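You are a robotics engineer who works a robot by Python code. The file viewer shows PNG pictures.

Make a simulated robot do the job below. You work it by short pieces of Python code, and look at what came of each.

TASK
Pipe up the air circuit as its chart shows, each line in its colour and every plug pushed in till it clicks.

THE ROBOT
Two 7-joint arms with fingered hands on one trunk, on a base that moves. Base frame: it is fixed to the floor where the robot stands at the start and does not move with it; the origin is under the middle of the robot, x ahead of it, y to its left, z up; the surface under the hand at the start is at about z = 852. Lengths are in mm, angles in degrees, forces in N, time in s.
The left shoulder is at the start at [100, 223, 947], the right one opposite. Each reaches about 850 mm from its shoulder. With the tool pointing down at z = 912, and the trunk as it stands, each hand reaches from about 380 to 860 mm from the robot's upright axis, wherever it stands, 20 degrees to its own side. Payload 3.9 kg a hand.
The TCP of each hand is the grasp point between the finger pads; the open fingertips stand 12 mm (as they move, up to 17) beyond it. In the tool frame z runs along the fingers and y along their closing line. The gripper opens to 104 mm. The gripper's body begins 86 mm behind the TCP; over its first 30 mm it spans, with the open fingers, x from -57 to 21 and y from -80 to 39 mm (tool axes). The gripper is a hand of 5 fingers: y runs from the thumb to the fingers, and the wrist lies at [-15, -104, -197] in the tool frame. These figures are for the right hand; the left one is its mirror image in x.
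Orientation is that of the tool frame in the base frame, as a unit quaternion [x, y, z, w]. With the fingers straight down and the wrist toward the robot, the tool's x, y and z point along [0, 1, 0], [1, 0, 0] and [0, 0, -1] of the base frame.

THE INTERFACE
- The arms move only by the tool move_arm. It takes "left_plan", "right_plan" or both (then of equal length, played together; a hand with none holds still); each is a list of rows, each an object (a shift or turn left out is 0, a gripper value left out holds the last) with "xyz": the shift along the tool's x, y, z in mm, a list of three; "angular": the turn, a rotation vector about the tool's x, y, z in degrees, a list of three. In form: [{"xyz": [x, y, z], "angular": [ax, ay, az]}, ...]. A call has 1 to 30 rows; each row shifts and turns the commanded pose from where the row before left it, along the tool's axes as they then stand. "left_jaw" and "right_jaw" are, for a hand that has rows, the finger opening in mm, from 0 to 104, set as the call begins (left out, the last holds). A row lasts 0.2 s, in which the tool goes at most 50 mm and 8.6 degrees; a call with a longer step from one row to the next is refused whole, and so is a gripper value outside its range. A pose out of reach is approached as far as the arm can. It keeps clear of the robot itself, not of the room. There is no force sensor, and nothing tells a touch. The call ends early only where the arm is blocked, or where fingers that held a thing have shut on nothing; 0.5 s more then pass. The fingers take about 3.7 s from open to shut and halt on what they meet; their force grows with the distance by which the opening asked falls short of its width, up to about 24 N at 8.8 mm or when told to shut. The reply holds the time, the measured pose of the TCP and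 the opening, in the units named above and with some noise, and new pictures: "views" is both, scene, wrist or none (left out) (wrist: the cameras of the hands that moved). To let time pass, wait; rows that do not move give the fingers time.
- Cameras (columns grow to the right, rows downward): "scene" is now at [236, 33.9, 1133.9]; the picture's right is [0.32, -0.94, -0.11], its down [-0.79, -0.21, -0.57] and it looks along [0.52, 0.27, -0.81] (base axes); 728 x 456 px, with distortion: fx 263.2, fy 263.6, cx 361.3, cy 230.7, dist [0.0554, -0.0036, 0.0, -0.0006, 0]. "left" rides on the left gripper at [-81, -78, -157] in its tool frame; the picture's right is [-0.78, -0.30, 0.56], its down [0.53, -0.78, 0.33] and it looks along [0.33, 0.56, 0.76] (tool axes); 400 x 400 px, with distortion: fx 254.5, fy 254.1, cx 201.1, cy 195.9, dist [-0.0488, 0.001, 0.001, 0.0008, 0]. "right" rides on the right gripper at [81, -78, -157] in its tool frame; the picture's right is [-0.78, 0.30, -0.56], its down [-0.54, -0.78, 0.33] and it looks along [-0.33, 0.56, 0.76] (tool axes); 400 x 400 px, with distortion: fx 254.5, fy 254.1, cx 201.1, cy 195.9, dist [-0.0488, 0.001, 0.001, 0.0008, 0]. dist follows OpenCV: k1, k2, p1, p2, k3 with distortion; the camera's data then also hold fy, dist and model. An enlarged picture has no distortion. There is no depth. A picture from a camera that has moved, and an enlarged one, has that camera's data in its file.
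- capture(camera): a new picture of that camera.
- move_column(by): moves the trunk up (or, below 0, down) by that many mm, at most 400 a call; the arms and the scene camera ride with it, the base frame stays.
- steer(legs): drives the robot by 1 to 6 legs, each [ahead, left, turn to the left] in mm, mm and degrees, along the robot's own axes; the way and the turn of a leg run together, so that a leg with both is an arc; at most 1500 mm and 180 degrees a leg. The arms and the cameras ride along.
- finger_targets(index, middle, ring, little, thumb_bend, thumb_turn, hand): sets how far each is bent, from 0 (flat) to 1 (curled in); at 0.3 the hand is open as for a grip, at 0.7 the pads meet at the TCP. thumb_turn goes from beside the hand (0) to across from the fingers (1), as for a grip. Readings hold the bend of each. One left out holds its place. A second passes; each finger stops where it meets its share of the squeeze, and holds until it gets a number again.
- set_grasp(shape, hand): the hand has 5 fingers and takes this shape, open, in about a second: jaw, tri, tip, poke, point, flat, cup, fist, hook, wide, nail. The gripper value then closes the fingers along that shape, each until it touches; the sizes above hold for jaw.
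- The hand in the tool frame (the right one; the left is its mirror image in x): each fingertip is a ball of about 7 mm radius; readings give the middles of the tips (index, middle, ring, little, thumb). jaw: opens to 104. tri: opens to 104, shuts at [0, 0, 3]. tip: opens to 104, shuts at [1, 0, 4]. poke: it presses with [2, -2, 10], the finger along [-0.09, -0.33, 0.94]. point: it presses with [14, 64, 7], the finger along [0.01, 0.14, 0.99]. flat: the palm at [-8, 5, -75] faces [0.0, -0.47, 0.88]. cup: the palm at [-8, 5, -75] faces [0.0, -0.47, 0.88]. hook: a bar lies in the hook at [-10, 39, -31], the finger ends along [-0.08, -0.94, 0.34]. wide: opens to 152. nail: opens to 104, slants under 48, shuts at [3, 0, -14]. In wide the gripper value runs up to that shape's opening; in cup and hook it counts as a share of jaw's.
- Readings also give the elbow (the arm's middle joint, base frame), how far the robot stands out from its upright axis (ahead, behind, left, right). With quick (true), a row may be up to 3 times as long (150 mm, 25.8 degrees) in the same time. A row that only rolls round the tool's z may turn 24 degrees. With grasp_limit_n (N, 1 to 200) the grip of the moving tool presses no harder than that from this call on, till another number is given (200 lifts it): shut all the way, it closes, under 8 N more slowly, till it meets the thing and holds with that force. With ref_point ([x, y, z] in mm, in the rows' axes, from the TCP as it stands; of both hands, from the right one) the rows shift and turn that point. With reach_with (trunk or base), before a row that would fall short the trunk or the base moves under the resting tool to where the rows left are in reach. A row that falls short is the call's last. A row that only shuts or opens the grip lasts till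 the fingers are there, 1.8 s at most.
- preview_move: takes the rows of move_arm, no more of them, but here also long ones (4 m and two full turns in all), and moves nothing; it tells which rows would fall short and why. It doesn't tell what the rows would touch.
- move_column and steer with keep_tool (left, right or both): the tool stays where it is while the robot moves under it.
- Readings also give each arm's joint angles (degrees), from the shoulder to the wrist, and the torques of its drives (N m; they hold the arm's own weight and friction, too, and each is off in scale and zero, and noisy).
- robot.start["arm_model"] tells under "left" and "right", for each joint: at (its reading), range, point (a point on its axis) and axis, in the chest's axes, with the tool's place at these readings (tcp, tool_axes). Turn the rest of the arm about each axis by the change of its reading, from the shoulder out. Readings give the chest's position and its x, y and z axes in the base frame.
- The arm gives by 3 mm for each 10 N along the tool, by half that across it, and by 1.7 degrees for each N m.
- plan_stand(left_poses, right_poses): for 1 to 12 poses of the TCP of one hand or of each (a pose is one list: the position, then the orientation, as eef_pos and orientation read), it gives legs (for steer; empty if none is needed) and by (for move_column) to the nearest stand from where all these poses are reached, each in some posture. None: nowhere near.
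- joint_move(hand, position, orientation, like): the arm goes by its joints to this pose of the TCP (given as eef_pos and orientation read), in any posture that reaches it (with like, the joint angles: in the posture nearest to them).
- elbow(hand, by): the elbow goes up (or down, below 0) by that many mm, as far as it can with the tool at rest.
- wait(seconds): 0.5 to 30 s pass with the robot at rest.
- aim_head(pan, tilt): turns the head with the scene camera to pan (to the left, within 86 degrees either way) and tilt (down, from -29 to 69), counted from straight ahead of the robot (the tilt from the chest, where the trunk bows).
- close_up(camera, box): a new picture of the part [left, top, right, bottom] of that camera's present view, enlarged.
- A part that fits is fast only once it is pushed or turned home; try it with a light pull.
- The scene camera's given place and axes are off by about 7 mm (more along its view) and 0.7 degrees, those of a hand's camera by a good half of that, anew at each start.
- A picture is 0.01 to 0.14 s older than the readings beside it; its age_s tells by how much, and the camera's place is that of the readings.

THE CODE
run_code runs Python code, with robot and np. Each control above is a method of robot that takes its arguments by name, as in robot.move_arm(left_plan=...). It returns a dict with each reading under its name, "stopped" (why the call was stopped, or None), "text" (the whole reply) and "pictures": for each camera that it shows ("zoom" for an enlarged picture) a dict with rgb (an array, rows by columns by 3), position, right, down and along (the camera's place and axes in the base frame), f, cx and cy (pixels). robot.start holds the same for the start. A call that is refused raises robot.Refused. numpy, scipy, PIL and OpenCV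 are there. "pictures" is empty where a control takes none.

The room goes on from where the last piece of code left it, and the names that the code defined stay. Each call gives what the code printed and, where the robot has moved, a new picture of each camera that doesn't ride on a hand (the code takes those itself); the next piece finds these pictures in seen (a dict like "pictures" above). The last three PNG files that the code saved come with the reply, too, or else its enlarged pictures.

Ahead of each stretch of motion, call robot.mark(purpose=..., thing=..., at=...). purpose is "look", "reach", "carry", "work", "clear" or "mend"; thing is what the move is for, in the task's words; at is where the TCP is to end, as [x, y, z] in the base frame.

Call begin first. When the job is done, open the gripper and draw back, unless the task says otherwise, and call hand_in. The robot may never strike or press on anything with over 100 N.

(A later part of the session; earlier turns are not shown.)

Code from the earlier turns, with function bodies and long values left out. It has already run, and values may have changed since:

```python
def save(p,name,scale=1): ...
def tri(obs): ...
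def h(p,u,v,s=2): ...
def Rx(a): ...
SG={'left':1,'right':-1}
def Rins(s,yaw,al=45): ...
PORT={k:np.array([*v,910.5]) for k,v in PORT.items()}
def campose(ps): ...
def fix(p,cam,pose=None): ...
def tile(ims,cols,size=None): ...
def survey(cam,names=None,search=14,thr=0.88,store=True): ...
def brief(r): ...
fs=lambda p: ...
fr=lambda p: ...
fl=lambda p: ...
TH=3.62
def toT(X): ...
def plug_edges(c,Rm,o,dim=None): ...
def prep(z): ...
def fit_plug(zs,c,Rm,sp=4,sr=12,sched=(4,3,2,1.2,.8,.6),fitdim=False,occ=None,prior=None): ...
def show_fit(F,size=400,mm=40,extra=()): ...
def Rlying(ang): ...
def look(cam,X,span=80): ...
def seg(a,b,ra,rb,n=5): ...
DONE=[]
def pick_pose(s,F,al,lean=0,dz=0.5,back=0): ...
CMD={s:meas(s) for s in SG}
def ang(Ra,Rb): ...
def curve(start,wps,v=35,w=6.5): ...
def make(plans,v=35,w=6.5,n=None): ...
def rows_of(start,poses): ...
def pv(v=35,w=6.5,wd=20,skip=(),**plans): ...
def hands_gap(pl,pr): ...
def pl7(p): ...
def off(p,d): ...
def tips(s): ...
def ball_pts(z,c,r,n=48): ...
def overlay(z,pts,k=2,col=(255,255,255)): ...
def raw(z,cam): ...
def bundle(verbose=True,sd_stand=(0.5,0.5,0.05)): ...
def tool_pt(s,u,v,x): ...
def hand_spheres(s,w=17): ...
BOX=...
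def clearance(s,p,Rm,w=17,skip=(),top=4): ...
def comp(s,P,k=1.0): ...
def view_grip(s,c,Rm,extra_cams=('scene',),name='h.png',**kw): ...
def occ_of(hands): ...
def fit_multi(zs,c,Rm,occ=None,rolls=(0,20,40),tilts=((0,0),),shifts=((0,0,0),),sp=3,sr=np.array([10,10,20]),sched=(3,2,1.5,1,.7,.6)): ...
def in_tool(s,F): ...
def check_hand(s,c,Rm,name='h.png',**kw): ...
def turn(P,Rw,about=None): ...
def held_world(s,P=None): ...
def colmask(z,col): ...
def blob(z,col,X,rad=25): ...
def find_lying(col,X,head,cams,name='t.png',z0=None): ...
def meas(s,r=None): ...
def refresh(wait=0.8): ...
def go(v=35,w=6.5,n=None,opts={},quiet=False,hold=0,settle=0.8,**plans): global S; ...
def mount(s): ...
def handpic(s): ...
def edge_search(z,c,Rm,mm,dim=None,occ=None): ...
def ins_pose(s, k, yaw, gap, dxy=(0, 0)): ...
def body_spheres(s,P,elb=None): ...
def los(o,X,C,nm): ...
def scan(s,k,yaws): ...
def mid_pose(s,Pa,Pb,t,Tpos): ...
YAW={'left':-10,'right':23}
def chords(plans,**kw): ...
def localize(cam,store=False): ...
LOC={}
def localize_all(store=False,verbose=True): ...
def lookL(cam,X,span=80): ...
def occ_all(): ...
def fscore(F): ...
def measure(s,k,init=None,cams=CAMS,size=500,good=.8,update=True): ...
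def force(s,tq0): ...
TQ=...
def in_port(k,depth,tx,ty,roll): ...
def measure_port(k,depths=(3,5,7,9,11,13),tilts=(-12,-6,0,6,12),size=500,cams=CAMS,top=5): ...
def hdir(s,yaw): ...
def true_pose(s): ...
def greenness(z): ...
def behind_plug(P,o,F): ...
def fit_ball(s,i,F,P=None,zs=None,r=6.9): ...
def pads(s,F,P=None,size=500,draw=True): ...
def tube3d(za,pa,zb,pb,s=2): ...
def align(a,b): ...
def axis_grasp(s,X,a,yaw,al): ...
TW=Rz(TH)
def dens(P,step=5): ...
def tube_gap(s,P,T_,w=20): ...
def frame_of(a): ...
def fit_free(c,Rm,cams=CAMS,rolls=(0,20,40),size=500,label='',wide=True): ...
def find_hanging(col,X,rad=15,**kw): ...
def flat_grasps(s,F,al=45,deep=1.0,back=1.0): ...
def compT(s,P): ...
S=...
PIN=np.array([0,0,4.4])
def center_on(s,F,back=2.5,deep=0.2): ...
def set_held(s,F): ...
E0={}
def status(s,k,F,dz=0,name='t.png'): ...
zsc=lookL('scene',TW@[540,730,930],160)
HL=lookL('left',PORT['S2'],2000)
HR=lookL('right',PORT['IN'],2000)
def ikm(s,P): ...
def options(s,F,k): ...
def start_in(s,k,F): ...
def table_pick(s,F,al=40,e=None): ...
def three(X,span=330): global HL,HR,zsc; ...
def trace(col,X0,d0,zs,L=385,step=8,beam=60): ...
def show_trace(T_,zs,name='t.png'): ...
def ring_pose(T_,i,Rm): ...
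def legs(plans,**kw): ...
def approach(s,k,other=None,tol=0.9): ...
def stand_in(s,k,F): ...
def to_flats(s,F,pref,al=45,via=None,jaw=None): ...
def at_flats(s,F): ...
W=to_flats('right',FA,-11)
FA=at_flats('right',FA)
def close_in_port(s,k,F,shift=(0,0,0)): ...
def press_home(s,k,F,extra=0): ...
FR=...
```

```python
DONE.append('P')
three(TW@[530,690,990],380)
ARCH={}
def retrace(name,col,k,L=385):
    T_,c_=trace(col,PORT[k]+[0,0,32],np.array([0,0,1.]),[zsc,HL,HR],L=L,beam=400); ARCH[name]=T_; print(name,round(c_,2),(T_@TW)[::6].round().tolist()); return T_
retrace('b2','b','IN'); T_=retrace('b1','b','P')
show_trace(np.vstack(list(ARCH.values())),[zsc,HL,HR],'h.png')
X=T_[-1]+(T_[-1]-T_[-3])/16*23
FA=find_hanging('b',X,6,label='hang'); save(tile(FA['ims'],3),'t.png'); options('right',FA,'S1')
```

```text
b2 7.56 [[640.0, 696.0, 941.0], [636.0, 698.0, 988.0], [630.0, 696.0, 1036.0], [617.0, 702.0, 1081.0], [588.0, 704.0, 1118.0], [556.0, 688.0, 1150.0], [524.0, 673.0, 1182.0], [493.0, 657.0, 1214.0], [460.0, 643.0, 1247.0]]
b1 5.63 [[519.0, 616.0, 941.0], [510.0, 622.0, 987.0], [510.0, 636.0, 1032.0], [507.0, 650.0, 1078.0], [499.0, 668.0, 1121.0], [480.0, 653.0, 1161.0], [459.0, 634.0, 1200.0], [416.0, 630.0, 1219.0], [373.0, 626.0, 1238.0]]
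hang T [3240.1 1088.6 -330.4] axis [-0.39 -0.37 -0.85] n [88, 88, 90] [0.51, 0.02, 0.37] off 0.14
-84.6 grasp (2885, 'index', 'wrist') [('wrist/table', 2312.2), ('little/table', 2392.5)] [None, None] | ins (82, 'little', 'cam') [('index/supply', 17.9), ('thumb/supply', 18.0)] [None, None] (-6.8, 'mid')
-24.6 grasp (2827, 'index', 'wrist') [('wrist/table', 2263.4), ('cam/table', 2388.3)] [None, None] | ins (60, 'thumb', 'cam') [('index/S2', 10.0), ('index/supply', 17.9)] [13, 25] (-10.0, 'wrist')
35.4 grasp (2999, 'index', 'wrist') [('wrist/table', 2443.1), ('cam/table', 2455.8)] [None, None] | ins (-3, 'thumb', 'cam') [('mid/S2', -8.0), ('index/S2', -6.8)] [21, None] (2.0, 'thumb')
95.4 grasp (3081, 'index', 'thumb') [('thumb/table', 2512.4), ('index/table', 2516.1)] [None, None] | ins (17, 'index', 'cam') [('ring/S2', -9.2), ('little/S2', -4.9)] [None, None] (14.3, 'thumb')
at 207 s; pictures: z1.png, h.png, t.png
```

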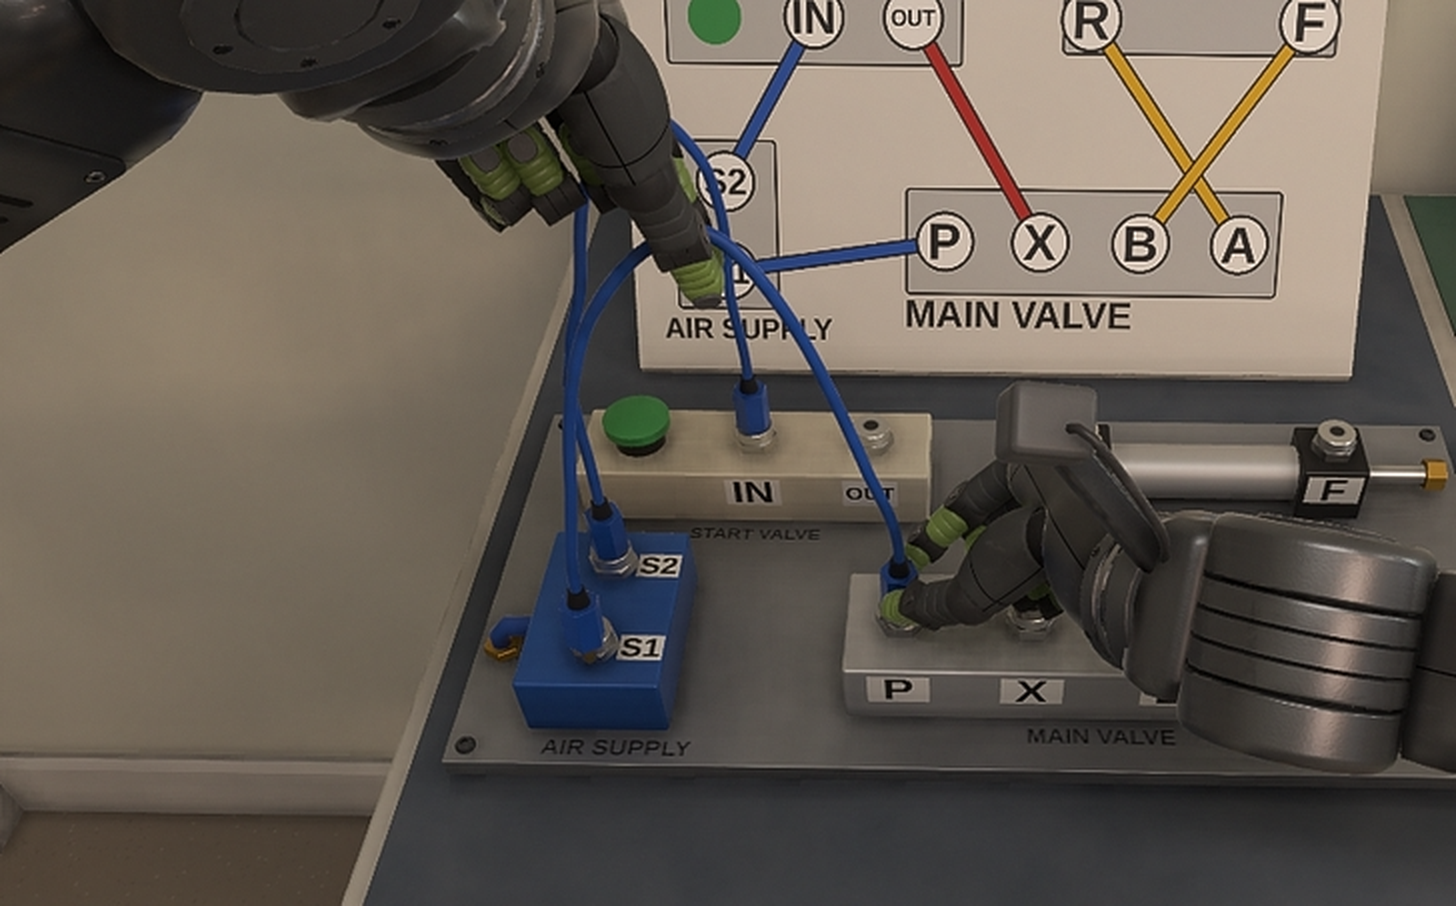

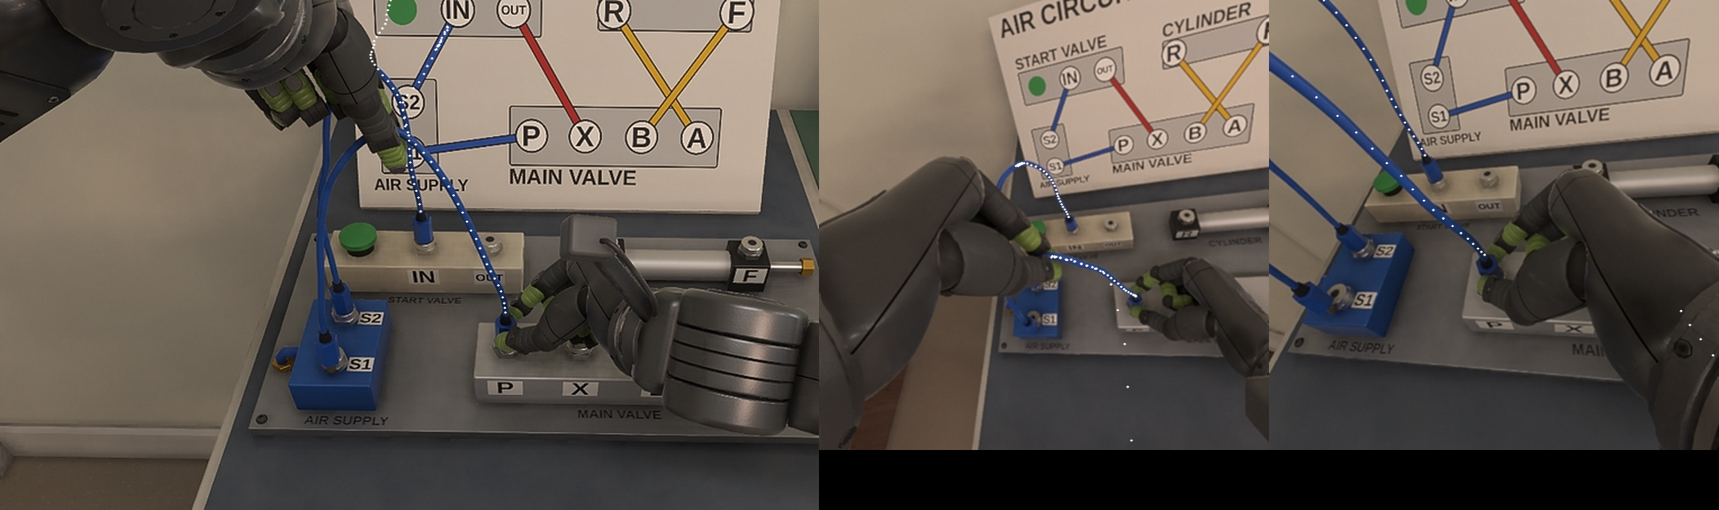

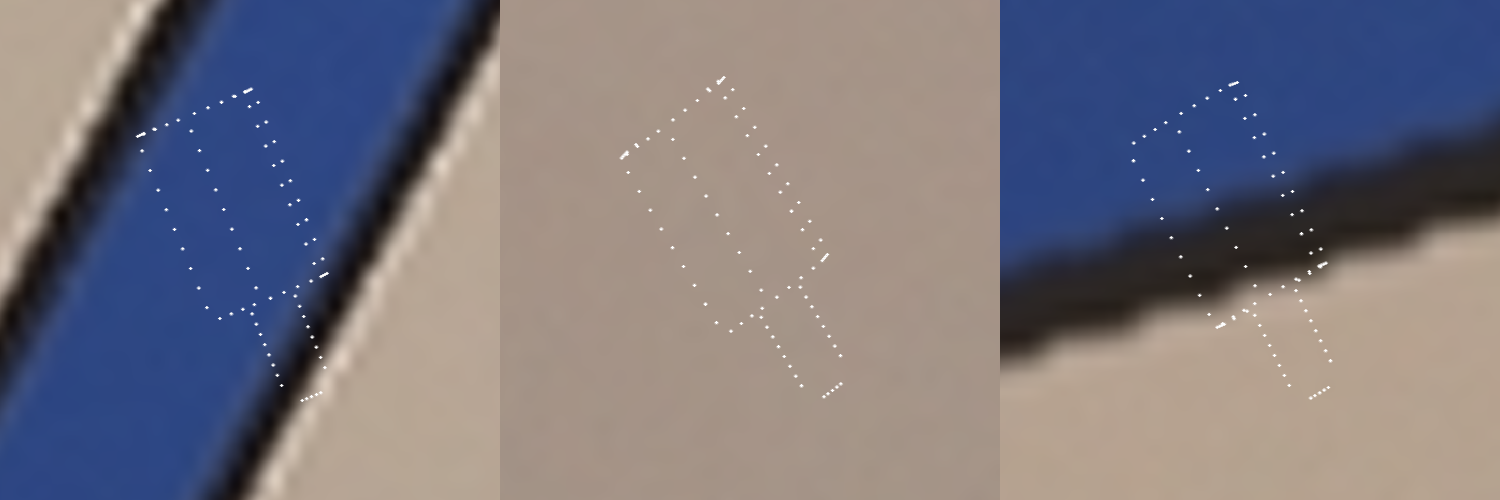

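```python
def arch(k1,k2,apex):
    a,b,t=toT(PORT[k1]) if isinstance(k1,str) else np.array(k1,float),toT(PORT[k2]) if isinstance(k2,str) else np.array(k2,float),np.array(apex,float); o=[]
    for p in (a,b): o.append([np.r_[p[:2]+f*(t[:2]-p[:2]),940+g*(t[2]-940)] for f,g in ((0,0),(.1,.3),(.3,.6),(.6,.88))])
    return dens(np.array(o[0]+[t]+o[1][::-1])@TW.T)
X,e=tri([h(zsc,586,625),(HR,43.6,266.7)]); print(toT(X),e)
FA=find_hanging('b',X,1.5,label='hang'); save(tile(FA['ims'],3),'t.png')
ARCH=dict(b2=arch('IN','S2',(580,715,1115)),b1=arch('P',toT(FA['c']),(502,680,1112)))
def options(s,F,k,al=45,lim=75):
    o='left' if s=='right' else 'right'
    for y,P in flat_grasps(s,F,al=al,deep=0,back=2.5):
        if abs(y)<lim:
            Rm=Rins(s,TH+y,al); I=(PORT[k]+[0,0,12]-Rm@PIN,Rm); g=lambda Q:hands_gap(*((CMD[o],Q) if s=='right' else (Q,CMD[o])))[0]
            tg=lambda Q:[(n,*tube_gap(s,Q,T_,28)) for n,T_ in ARCH.items() if tube_gap(s,Q,T_,28)[0]<25]
            print(y,'grasp',g(P),clearance(s,*P,28,top=2),tg(P),ikm(s,P),'\n     ins',g(I),clearance(s,*I,28,skip=[k],top=2),tg(I),ikm(s,I),los(LOC['scene'][0],PORT[k]+[0,0,5],*body_spheres(s,off(I,(0,0,20)))))
options('right',FA,'S1')
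def scan_ins(s,k,yaws,al=45):
    for y in yaws:
        Rm=Rins(s,TH+y,al); I=(PORT[k]+[0,0,12]-Rm@PIN,Rm)
        print(k,y,'gap',hands_gap(CMD['left'],off(I,(0,0,15))),clearance(s,*I,28,skip=[k],top=2),[(n,*tube_gap(s,I,T_,28)) for n,T_ in ARCH.items() if tube_gap(s,I,T_,28)[0]<25],ikm(s,I),los(LOC['scene'][0],PORT[k]+[0,0,3],*body_spheres(s,off(I,(0,0,18)))))
scan_ins('right','S1',(-40,-30,-20,-10,0))
```

```text
[489.23 748.48 925.78] [0.39, 0.39]
hang T [489.6 750.1 927.9] axis [-0.03  0.04 -1.  ] n [78, 64, 79] [0.64, 0.6, 0.79] off 0.23
-25.3 grasp 54 [('index/S1', 14.8), ('index/S2', 21.8)] [('b1', 15, 'thumb')] [14, 24] 
     ins 60 [('index/S2', 10.4), ('index/supply', 17.9)] [('b2', 23, 'index'), ('b1', 13, 'thumb')] [14, 26] (-11.3, 'wrist')
34.7 grasp 8 [('mid/S2', -1.0), ('index/S2', 4.8)] [('b2', 7, 'index'), ('b1', -24, 'wrist')] [24, 39] 
     ins -3 [('mid/S2', -7.4), ('index/S2', -6.9)] [('b2', -4, 'index'), ('b1', -35, 'wrist')] [22, 37] (1.9, 'thumb')
S1 -40 gap (59, 'little', 'cam') [('index/supply', 17.9), ('index/S2', 18.0)] [('b1', 15, 'thumb')] [17, 20] (-19.3, 'wrist')
S1 -30 gap (57, 'little', 'cam') [('index/S2', 13.1), ('index/supply', 17.9)] [('b1', 13, 'thumb')] [16, 26] (-16.8, 'wrist')
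S1 -20 gap (46, 'thumb', 'cam') [('index/S2', 7.4), ('index/supply', 17.9)] [('b2', 20, 'index'), ('b1', 12, 'thumb')] [11, 32] (-7.8, 'thumb')
S1 -10 gap (34, 'thumb', 'cam') [('index/S2', 2.7), ('index/supply', 17.9)] [('b2', 16, 'index'), ('b1', 12, 'thumb')] [7, 36] (-2.8, 'thumb')
S1 0 gap (22, 'thumb', 'cam') [('index/S2', -0.5), ('index/supply', 17.9)] [('b2', 10, 'index'), ('b1', 12, 'thumb')] [11, 38] (-1.0, 'thumb')
at 207 s; pictures: t.png
```

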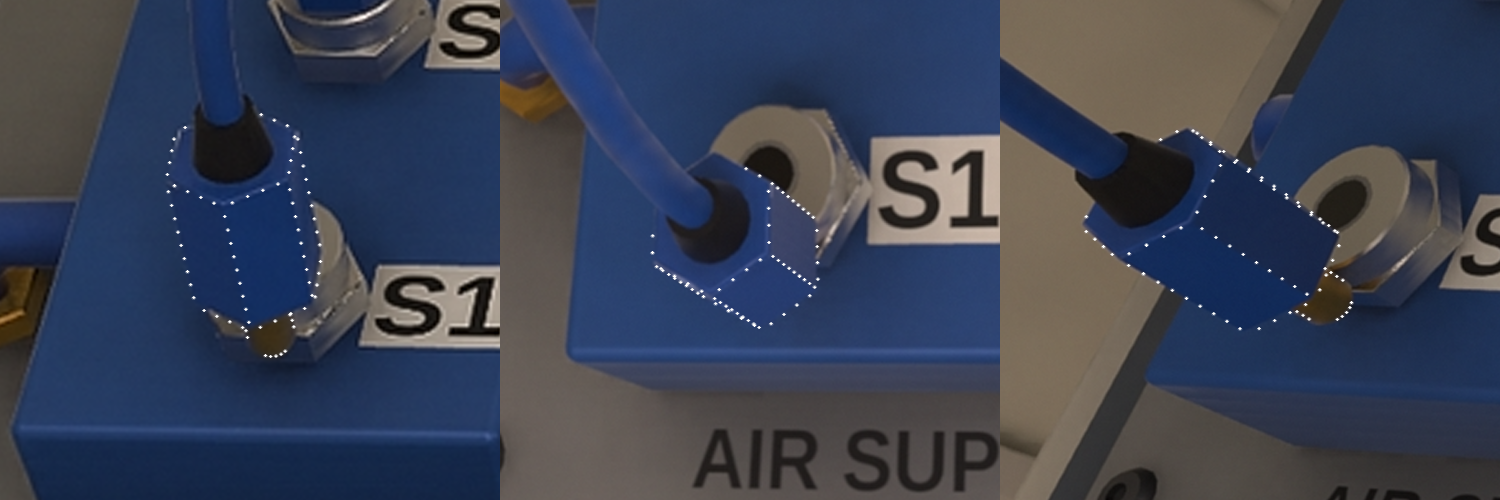

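```python
print(BOX)
localize_all(); three(TW@np.array([520,690,960.]),380)
save(robot.capture(camera='scene')['pictures']['scene'],'sc.png',2)
for s in SG: print(s,toT(CMD[s][0]).round(1),np.round(S[s+'_joint angles']))
```

```text
{'table': (270, -900, 800, 1000, 850, 851.5), 'board': (455, 320, 850, 695.5, 820.5, 862), 'start': (614, 605, 860, 663, 785, 896.3), 'main': (493, 400, 860, 545, 646, 896.3), 'supply': (481, 714, 860, 571, 782, 896.3), 'cyl': (619, 378, 860, 659, 547, 896.3), 'rod': (629, 333, 874, 649, 378, 893), 'button': (622, 740, 896, 654, 772, 916), 'pipe': (504, 782, 860, 529, 818, 893), 'filter': (405, -30, 850, 545, 110, 990)}
  scene {'OUT': 0.0, 'F': 0.0}
  left {'OUT': 0.06, 'R': 0.04}
  right {'OUT': 0.1, 'R': 0.09}
left [ 502.  680. 1104.] [  84.   33.  -59.  114.   54. -101.   93.]
right [517.5 614.3 927.1] [  68.   36.  -84.  112. -158.   51.  -59.]
at 207 s; pictures: z1.png, h.png, sc.png
```

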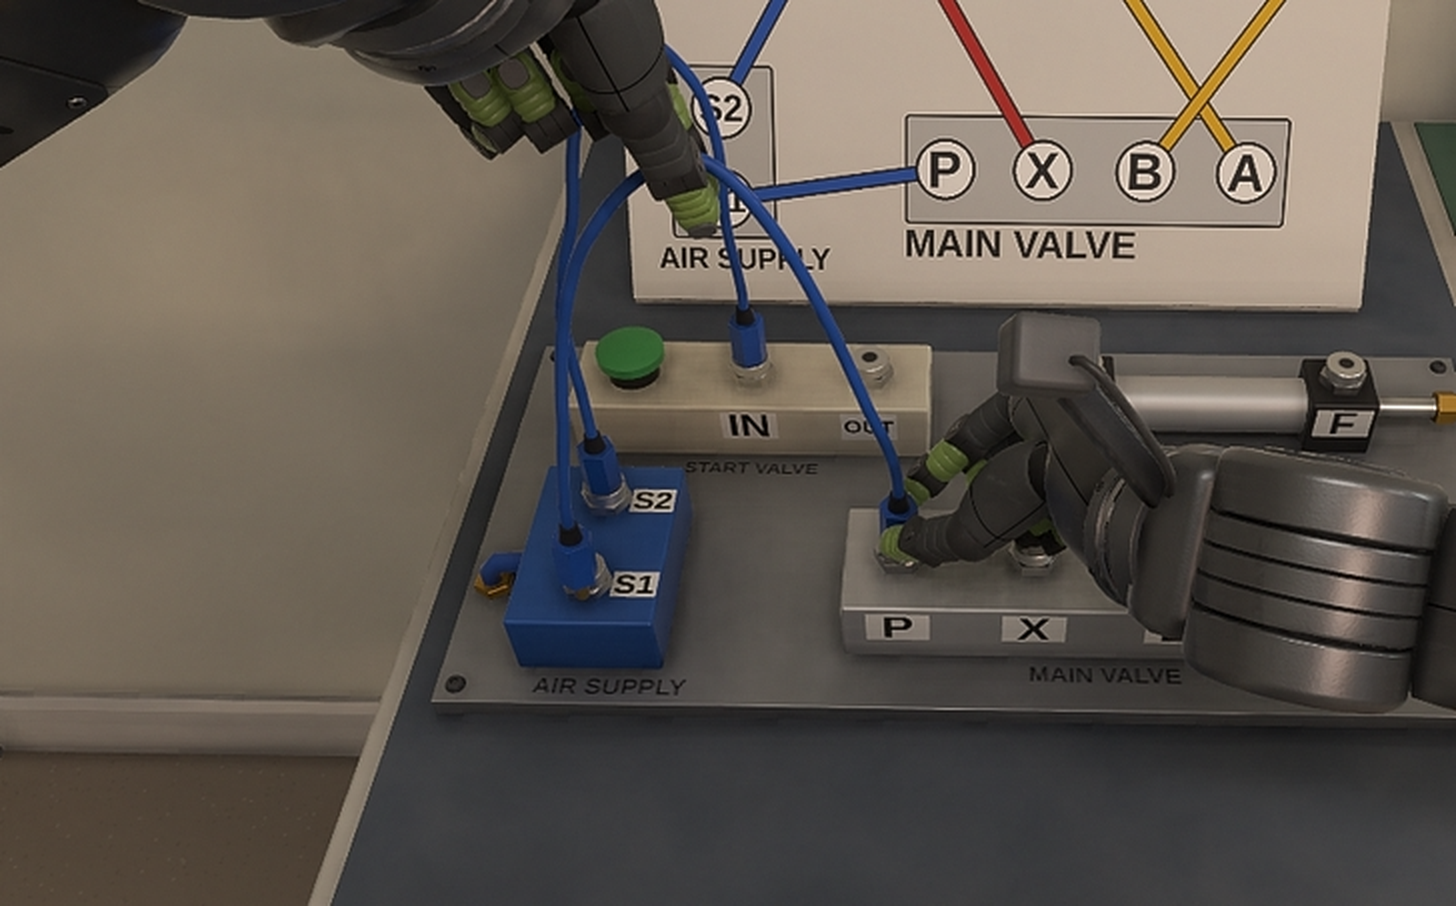

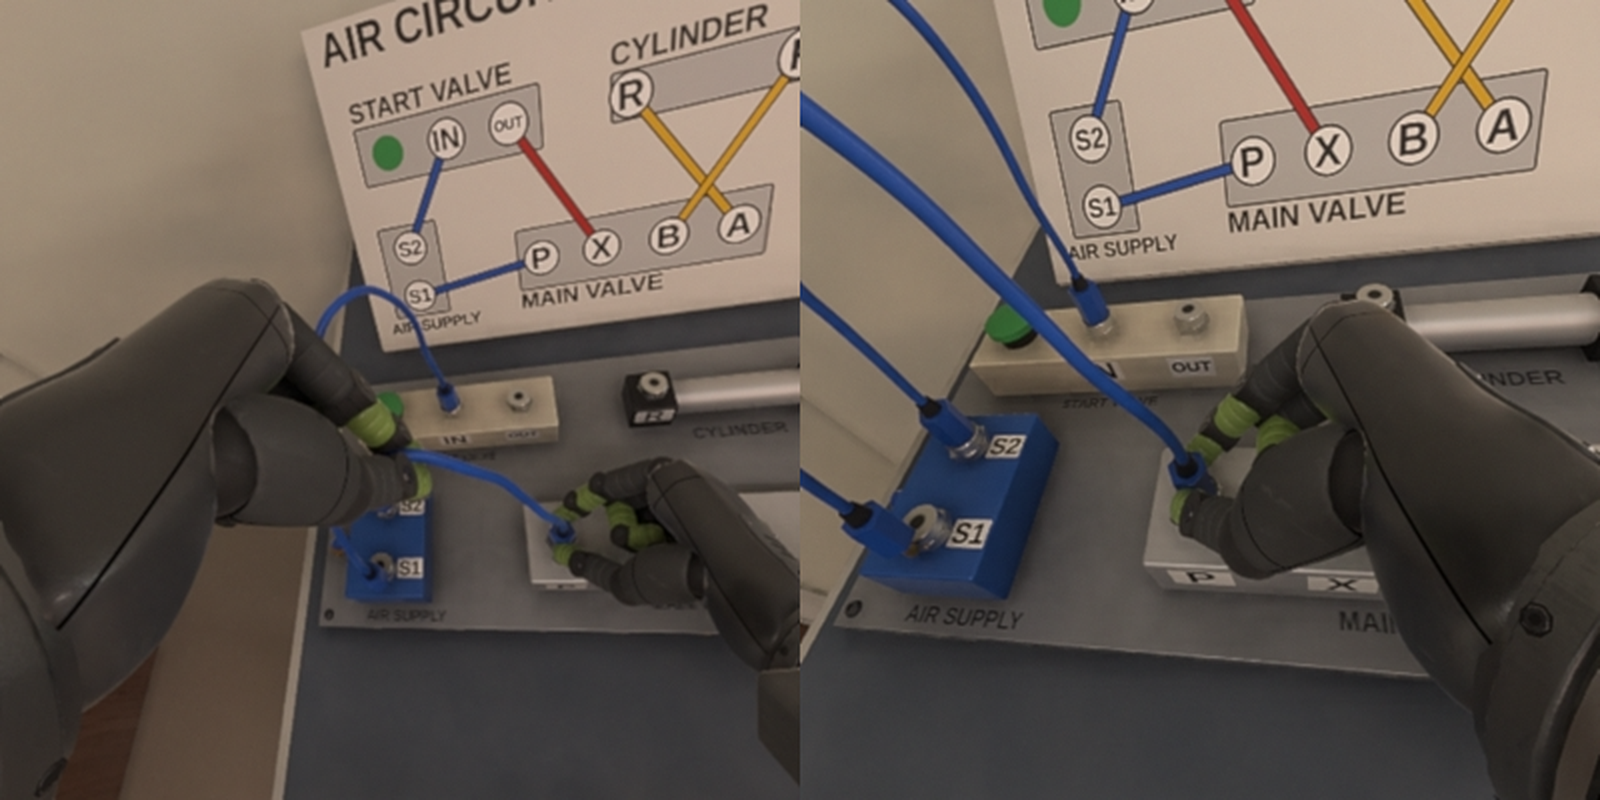

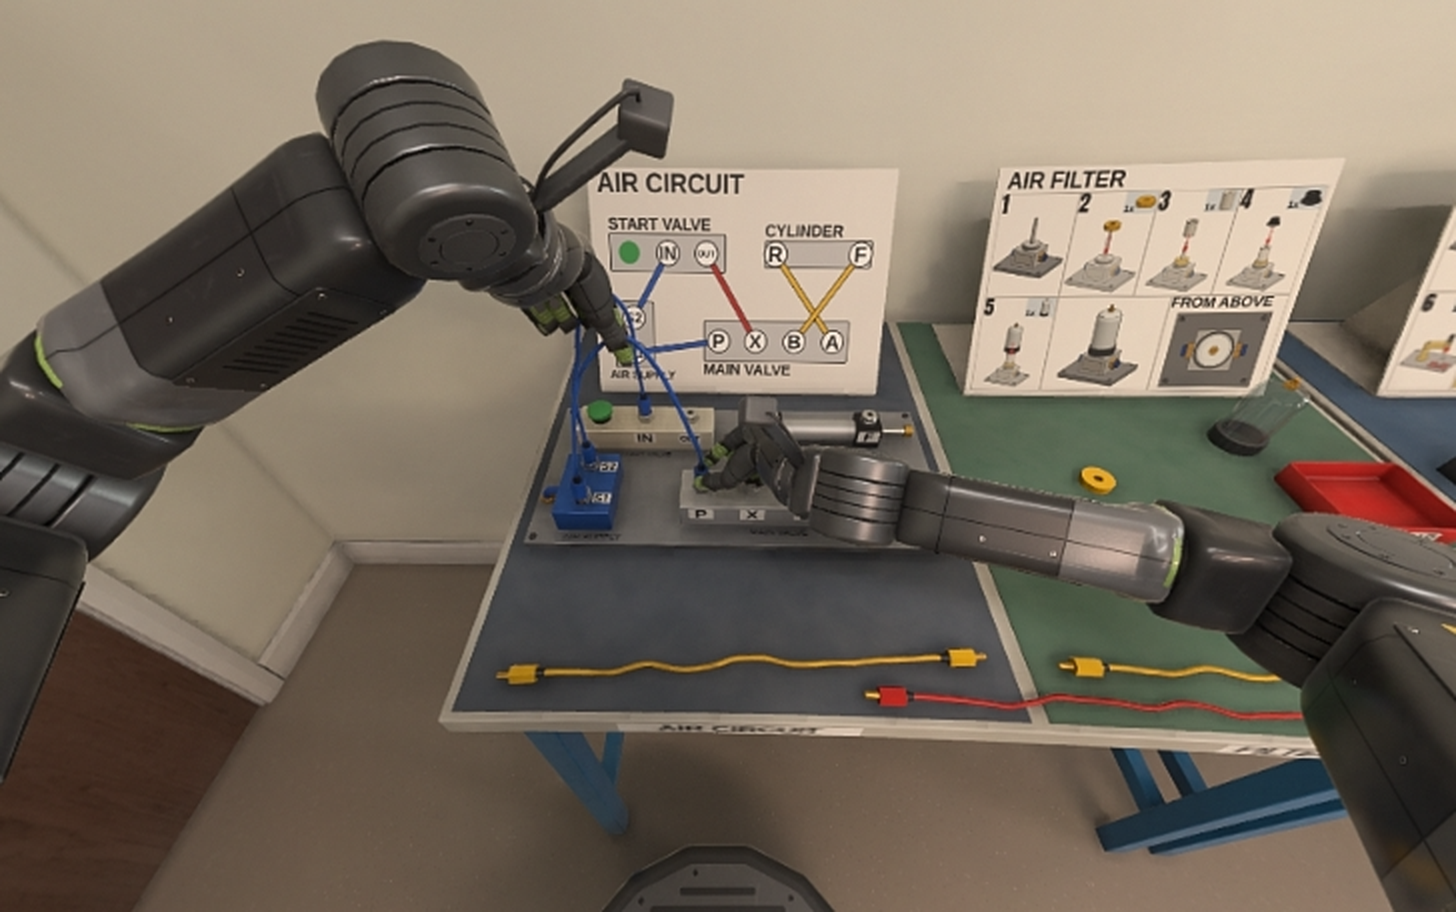

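```python
print(toT(FA['c']),toT(FA['a']))
options('right',FA,'S1')
P0=off(CMD['right'],(0,0,-3.5))
yaw,G=min(flat_grasps('right',FA,al=45,deep=0,back=2.5),key=lambda o:abs(o[0]+25)); G=compT('right',G)
print(yaw,toT(G[0]),hdir('right',-11.3),hdir('right',yaw))
def path_check(s,W,start=None,wd=30,v=25,skip=()):
    old=CMD[s]
    if start is not None: CMD[s]=start
    M=make({s:W},v=v)[s]; CMD[s]=old
    o='left' if s=='right' else 'right'
    for i,Q in enumerate(M):
        print(i,toT(Q[0]).round(),clearance(s,*Q,wd,skip,top=2),[(n,*tube_gap(s,Q,T_,wd)) for n,T_ in ARCH.items() if tube_gap(s,Q,T_,wd)[0]<30],hands_gap(*((CMD[o],Q) if s=='right' else (Q,CMD[o])))[0])
W=[off(P0,22*hdir('right',-11.3)+[-2,0,4]),mid_pose('right',P0,G,.3,(480,585,940)),mid_pose('right',P0,G,.6,(447,625,940)),mid_pose('right',P0,G,.9,(455,690,936)),off(G,22*hdir('right',yaw)+[0,0,2]),G]
path_check('right',W,P0)
```

```text
[489.56 750.12 927.86] [-0.03  0.04 -1.  ]
-25.3 grasp 54 [('index/S1', 14.8), ('index/S2', 21.8)] [('b1', 15, 'thumb')] [14, 30] 
     ins 60 [('index/S2', 10.4), ('index/supply', 17.9)] [('b2', 23, 'index'), ('b1', 13, 'thumb')] [14, 26] (-11.3, 'wrist')
34.7 grasp 8 [('mid/S2', -1.0), ('index/S2', 4.8)] [('b2', 7, 'index'), ('b1', -24, 'wrist')] [24, 39] 
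     ins -3 [('mid/S2', -7.4), ('index/S2', -6.9)] [('b2', -4, 'index'), ('b1', -35, 'wrist')] [22, 37] (1.9, 'thumb')
-25.3 [488.13 748.9  935.41] [-0.2  -0.98  0.  ] [-0.43 -0.9   0.  ]
0 [516. 605. 925.] [('index/P', 3.6), ('little/X', 8.0)] [('b1', 19, 'index')] 102
1 [507. 590. 930.] [('index/P', 11.8), ('ring/X', 17.5)] [('b1', 23, 'index')] 117
2 [486. 585. 939.] [('index/P', 17.8), ('index/X', 25.9)] [('b1', 26, 'index')] 124
3 [465. 593. 940.] [('index/P', 22.1), ('index/X', 34.2)] [] 125
4 [450. 612. 940.] [('index/P', 22.9), ('index/main', 38.9)] [] 118
5 [448. 635. 940.] [('index/P', 24.4), ('mid/P', 36.9)] [] 103
6 [450. 659. 938.] [('index/P', 24.7), ('mid/P', 33.3)] [] 89
7 [454. 682. 936.] [('index/P', 30.9), ('mid/P', 33.5)] [] 77
8 [461. 704. 936.] [('index/supply', 33.3), ('mid/P', 40.4)] [] 67
9 [475. 724. 937.] [('index/S1', 30.4), ('index/supply', 30.7)] [('b1', 26, 'index')] 55
10 [484. 740. 937.] [('index/S1', 19.9), ('index/S2', 28.4)] [('b1', 16, 'index')] 53
11 [488. 749. 935.] [('index/S1', 16.5), ('index/S2', 20.6)] [('b1', 15, 'index')] 54
at 207 s; pictures: none, as the robot has not moved
```

```python
robot.mark(purpose='clear',thing='plug in P',at=W[0][0].round().tolist())
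go(right=[P0],n=1,hold=2,opts=dict(right_jaw=30),settle=0,quiet=True)
robot.mark(purpose='reach',thing='blue line, plug for S1',at=G[0].round().tolist())
go(right=W,v=28)
FA=at_flats('right',FA)
```

```text
right at [441.3 776.3 937.6] err [ 1.4 -1.9  2.2] (reply [ 0.5 -1.5  1. ] ) rot [-0.1 -0.   0.1] w 31.8 q [  80    7  -97  103 -159   77  -30] elb [ 335  371 1100]
 T [489.8 750.7 926.5] axis [-0.04  0.06 -1.  ] n [7, 62, 68] [0.67, 0.64, 0.73] off 0.25
    index y 23.4 toward-hand 0.2 toward-tip -7.7 | angle from corner (+ toward hand) 29 66 0.16
    thumb y -22.5 toward-hand 0.6 toward-tip -6.7 | angle from corner (+ toward hand) -27 62 0.08
    corner angle -28.7
at 211 s; pictures: scene, t.png
```

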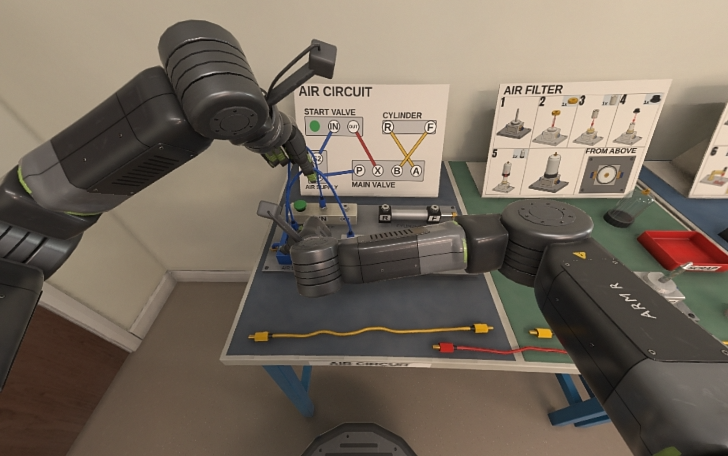

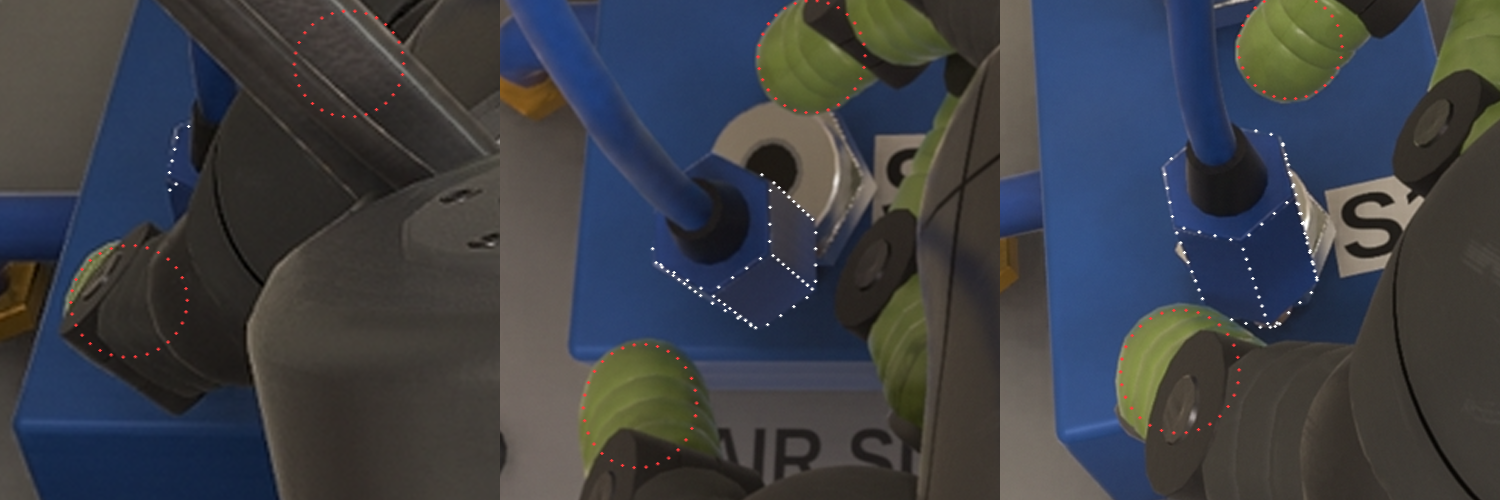

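```python
G2=center_on('right',FA); print(toT(G2[0]-CMD['right'][0]))
go(right=[G2],n=1,hold=0,settle=0,quiet=True)
go(right=[CMD['right']],n=1,opts=dict(right_jaw=0,grasp_limit_n=12),settle=0.2)
localize_all(verbose=False)
FB=fit_free(FA['c'],FA['R'],rolls=(0,10,-10)); pads('right',FB); print(FB['va']); set_held('right',FB); save(tile(FB['ims'],3),'t.png')
I=ins_pose('right','S1',YAW['right'],5); print(toT(I[0]),toT(CMD['right'][0]),ang(I[1],CMD['right'][1]))
```

```text
[-0.32  1.02 -4.66]
right at [440.4 777.3 933.5] err [ 0.9 -1.9  2.8] (reply [-0.1 -0.7  1.8] ) rot [-0.1 -0.   0.2] w 12.7 q [  79    7  -97  102 -160   77  -30] elb [ 330  374 1097]
 T [489.1 750.9 926.6] axis [-0.01  0.06 -1.  ] n [10, 53, 29] [0.48, 0.64, 0.84] off 0.21
    index y 12.4 toward-hand -0.0 toward-tip -4.8 | angle from corner (+ toward hand) -28 18 0.28
    thumb y -13.6 toward-hand -0.4 toward-tip -3.1 | angle from corner (+ toward hand) 27 40 0.23
28.06816771354559
[500.34 751.81 942.83] [487.81 749.92 930.75] 14.426706796495209
at 214 s; pictures: scene, t.png
```

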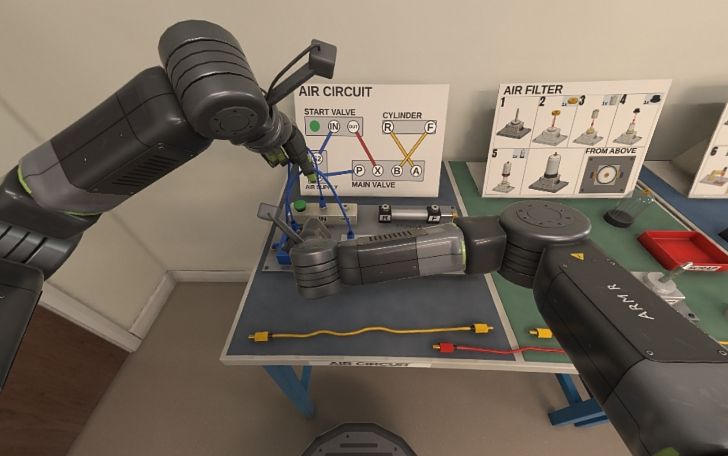

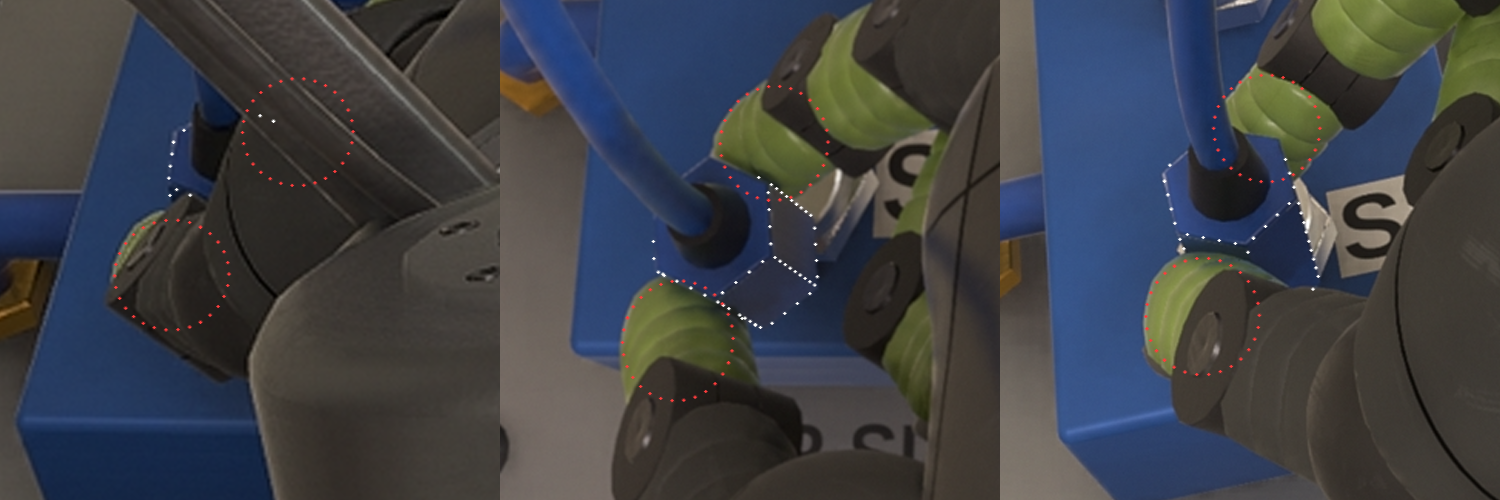

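```python
YAW['right']=-22.
I=ins_pose('right','S1',YAW['right'],3.2)
robot.mark(purpose='carry',thing='blue plug to S1',at=I[0].round().tolist())
t0=toT(CMD['right'][0]); t1=toT(I[0])
go(right=[mid_pose('right',CMD['right'],I,.4,(t0[0]+0.5,t0[1],t1[2]-0.5)),mid_pose('right',CMD['right'],I,.7,((t0[0]+t1[0])/2,(t0[1]+t1[1])/2,t1[2]+2.5)),I],left=[off(CMD['left'],(3,0,-3))],n=6,opts=dict(grasp_limit_n=22),settle=0.6) if False else None
go(right=[mid_pose('right',CMD['right'],I,.4,(t0[0]+0.5,t0[1],t1[2]-0.5)),mid_pose('right',CMD['right'],I,.7,((t0[0]+t1[0])/2,(t0[1]+t1[1])/2,t1[2]+2.5)),I],n=6,opts=dict(grasp_limit_n=22),settle=0.6)
localize_all(); FR=measure('right','S1'); pads('right',FR); save(tile(FR['ims'],3),'t.png')
```

```text
right at [452.2 780.6 941.4] err [ 0.5 -1.6  0.4] (reply [ 0.3 -1.7 -0.4] ) rot [-0. -0. -0.] w 11.0 q [  82    7  -97  100 -156   74  -36] elb [ 332  375 1113]
  scene {'OUT': 0.03, 'R': 0.05, 'F': 0.01}
  left {'OUT': 0.04, 'X': 0.01, 'B': 0.04, 'R': 0.08}
  right {'OUT': 0.02, 'R': 0.02}
right S1 tip-port [-0.36 -0.47  2.32] tilt [0.9 0.2] | held [-3.2  0.4  4. ] al 46.6 skew 1.3 roll -25.9 | n [5, 19, 31] [0.65, 0.81, 0.65] off 0.12
    index y 13.0 toward-hand -1.1 toward-tip -2.5 | angle from corner (+ toward hand) -31 17 0.33
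    thumb y -12.5 toward-hand -0.5 toward-tip -2.7 | angle from corner (+ toward hand) 24 34 0.23
at 216 s; pictures: scene, t.png
```

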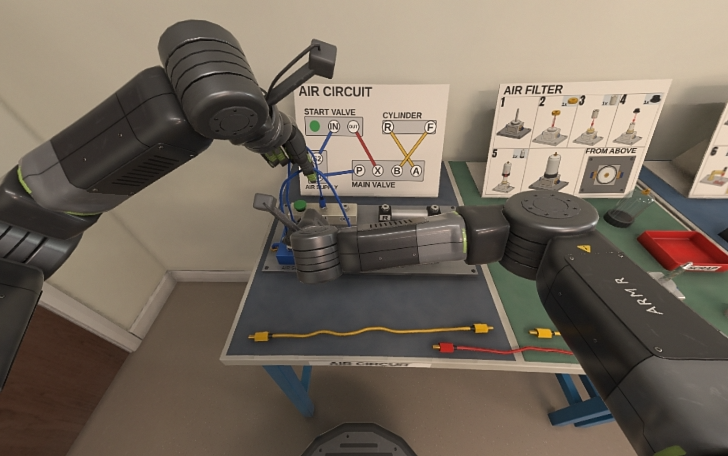

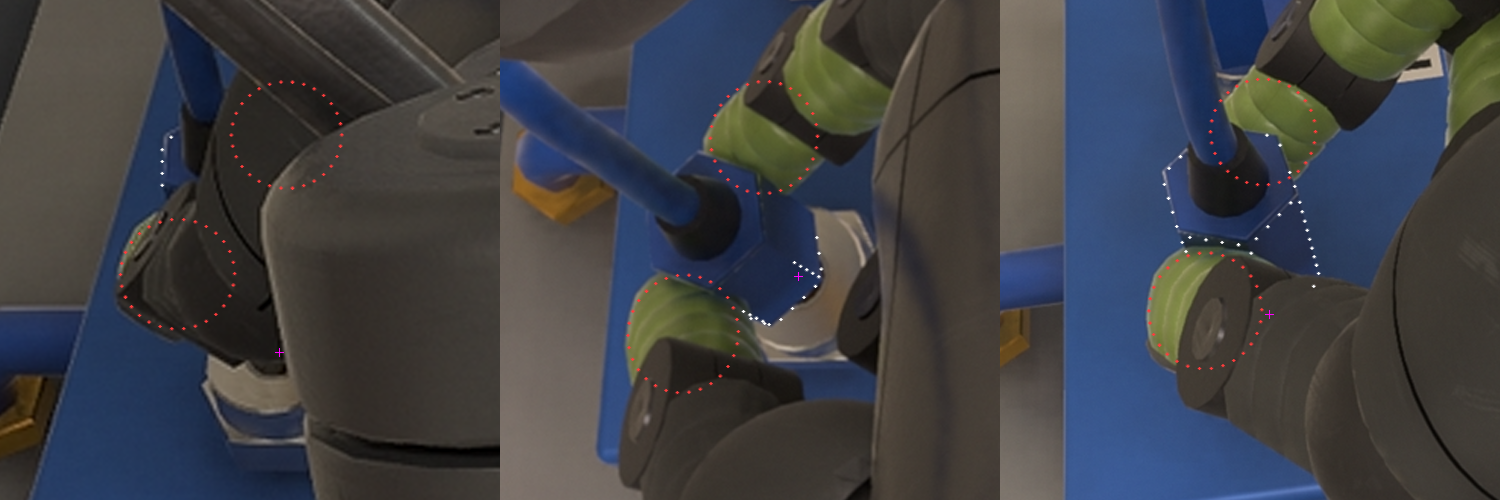

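```python
zs=[lookL(cam,FR['c']+FR['a']*8,70) for cam in ('left','right')]
oc=occ_of(['right'])
for sh in ((0,0,0),(0,0,-1.5),(0,0,1.5)):
    F=fit_plug(zs,FR['c']+sh,FR['R'],sp=3,sr=np.array([7,7,15]),occ=oc,sched=(2,1.5,1,.7,.6))
    print((F['tip']-PORT['S1']).round(2),np.degrees(F['a'][:2]).round(1),[int(e['vis'].sum()) for e in F['E']],F['score'],F['off'])
save(np.hstack(show_fit(F,750,25,extra=[PORT['S1']])),'t.png')
```

```text
[-0.82 -0.66  2.52] [-0.9 -0.4] [55, 30] [0.66, 0.69] [-0.12 -0.02  0.13  0.01]
[-0.74 -0.59  2.2 ] [-1.  -0.4] [54, 30] [0.66, 0.69] [-0.16  0.02  0.16 -0.04]
[-0.86 -0.68  2.65] [-0.9 -0.4] [55, 30] [0.66, 0.69] [-0.1  -0.03  0.12  0.03]
at 216 s; pictures: t.png
```

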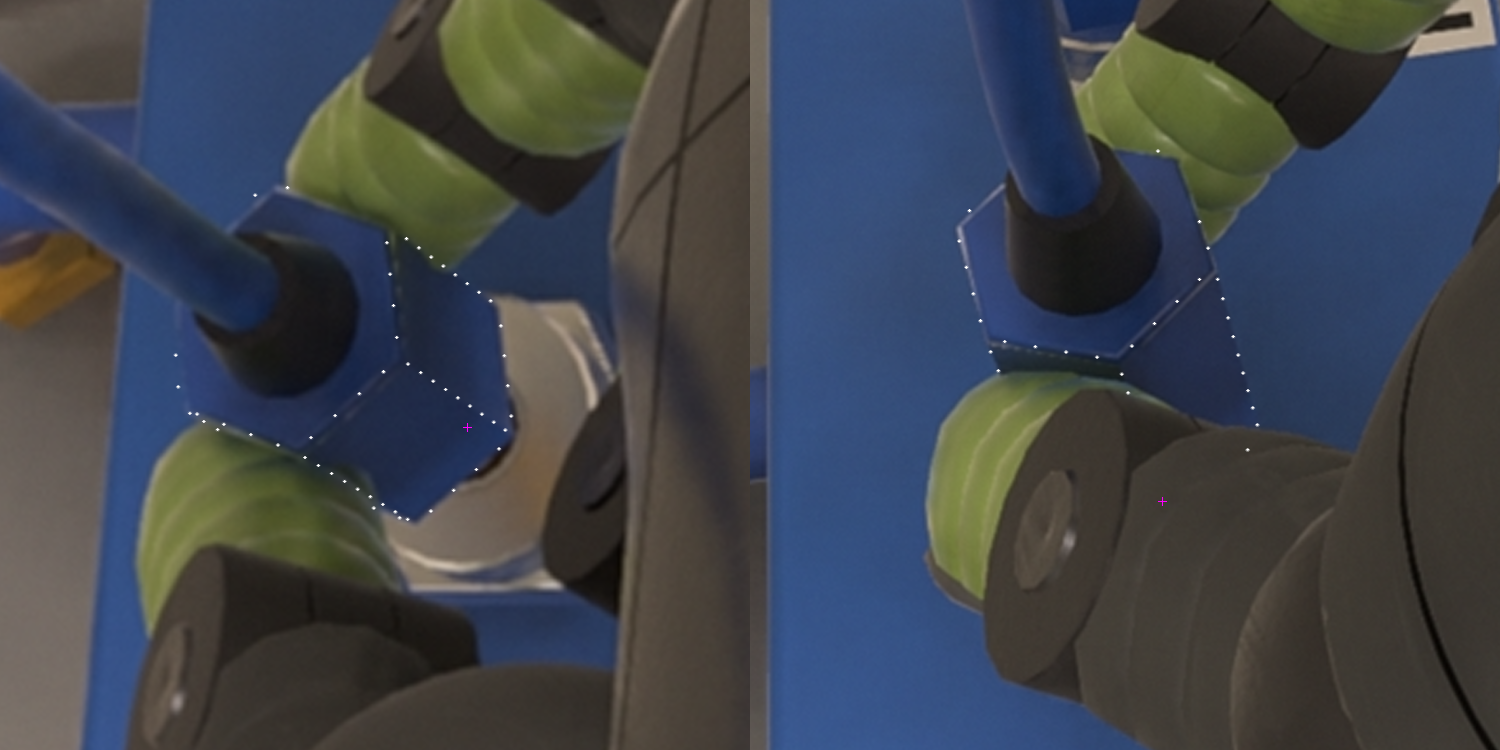

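```python
F['d']=np.array([-.8,-.65,2.4]); set_held('right',F)
_occ_all=occ_all
def occ_all():
    # the left hand's spheres hide far more of its own camera's view than the hand does
    o=[occ_of(['right'])]; L=occ_of(['left']); L[:,3]*=.72; o.append(L)
    for s in SG:
        p,R_=meas(s); o.append(np.array(seg(p+R_@[15*SG[s],-135,-241],S[s+'_elbow'],42,50,8)))
    return np.vstack(o)
FR=start_in('right','S1',F)
```

```text
right at [453.2 779.4 936.2] err [ 1.  -3.2  3.6] (reply [ 1.2 -2.4  1.5] ) rot [ 0.  -0.  -0.1] w 10.9 q [  81    7  -98  100 -157   73  -35] elb [ 332  375 1107]
right S1 tip-port [ 0.06  0.5  -3.85] tilt [-1.1  1.5] | held [-1.6  1.1  2.5] al 47.3 skew -1.0 roll -27.3 | n [7, 46, 30] [0.62, 0.76, 0.74] off 0.11
    index y 13.2 toward-hand -0.1 toward-tip -3.3 | angle from corner (+ toward hand) -28 18 0.28
    thumb y -12.9 toward-hand -0.5 toward-tip -2.0 | angle from corner (+ toward hand) 25 38 0.23
    force [-0.2 -0.5 -1.5] give [ 0.1 -0.5  2.2] w 10.9
at 217 s; pictures: scene, t.png
```

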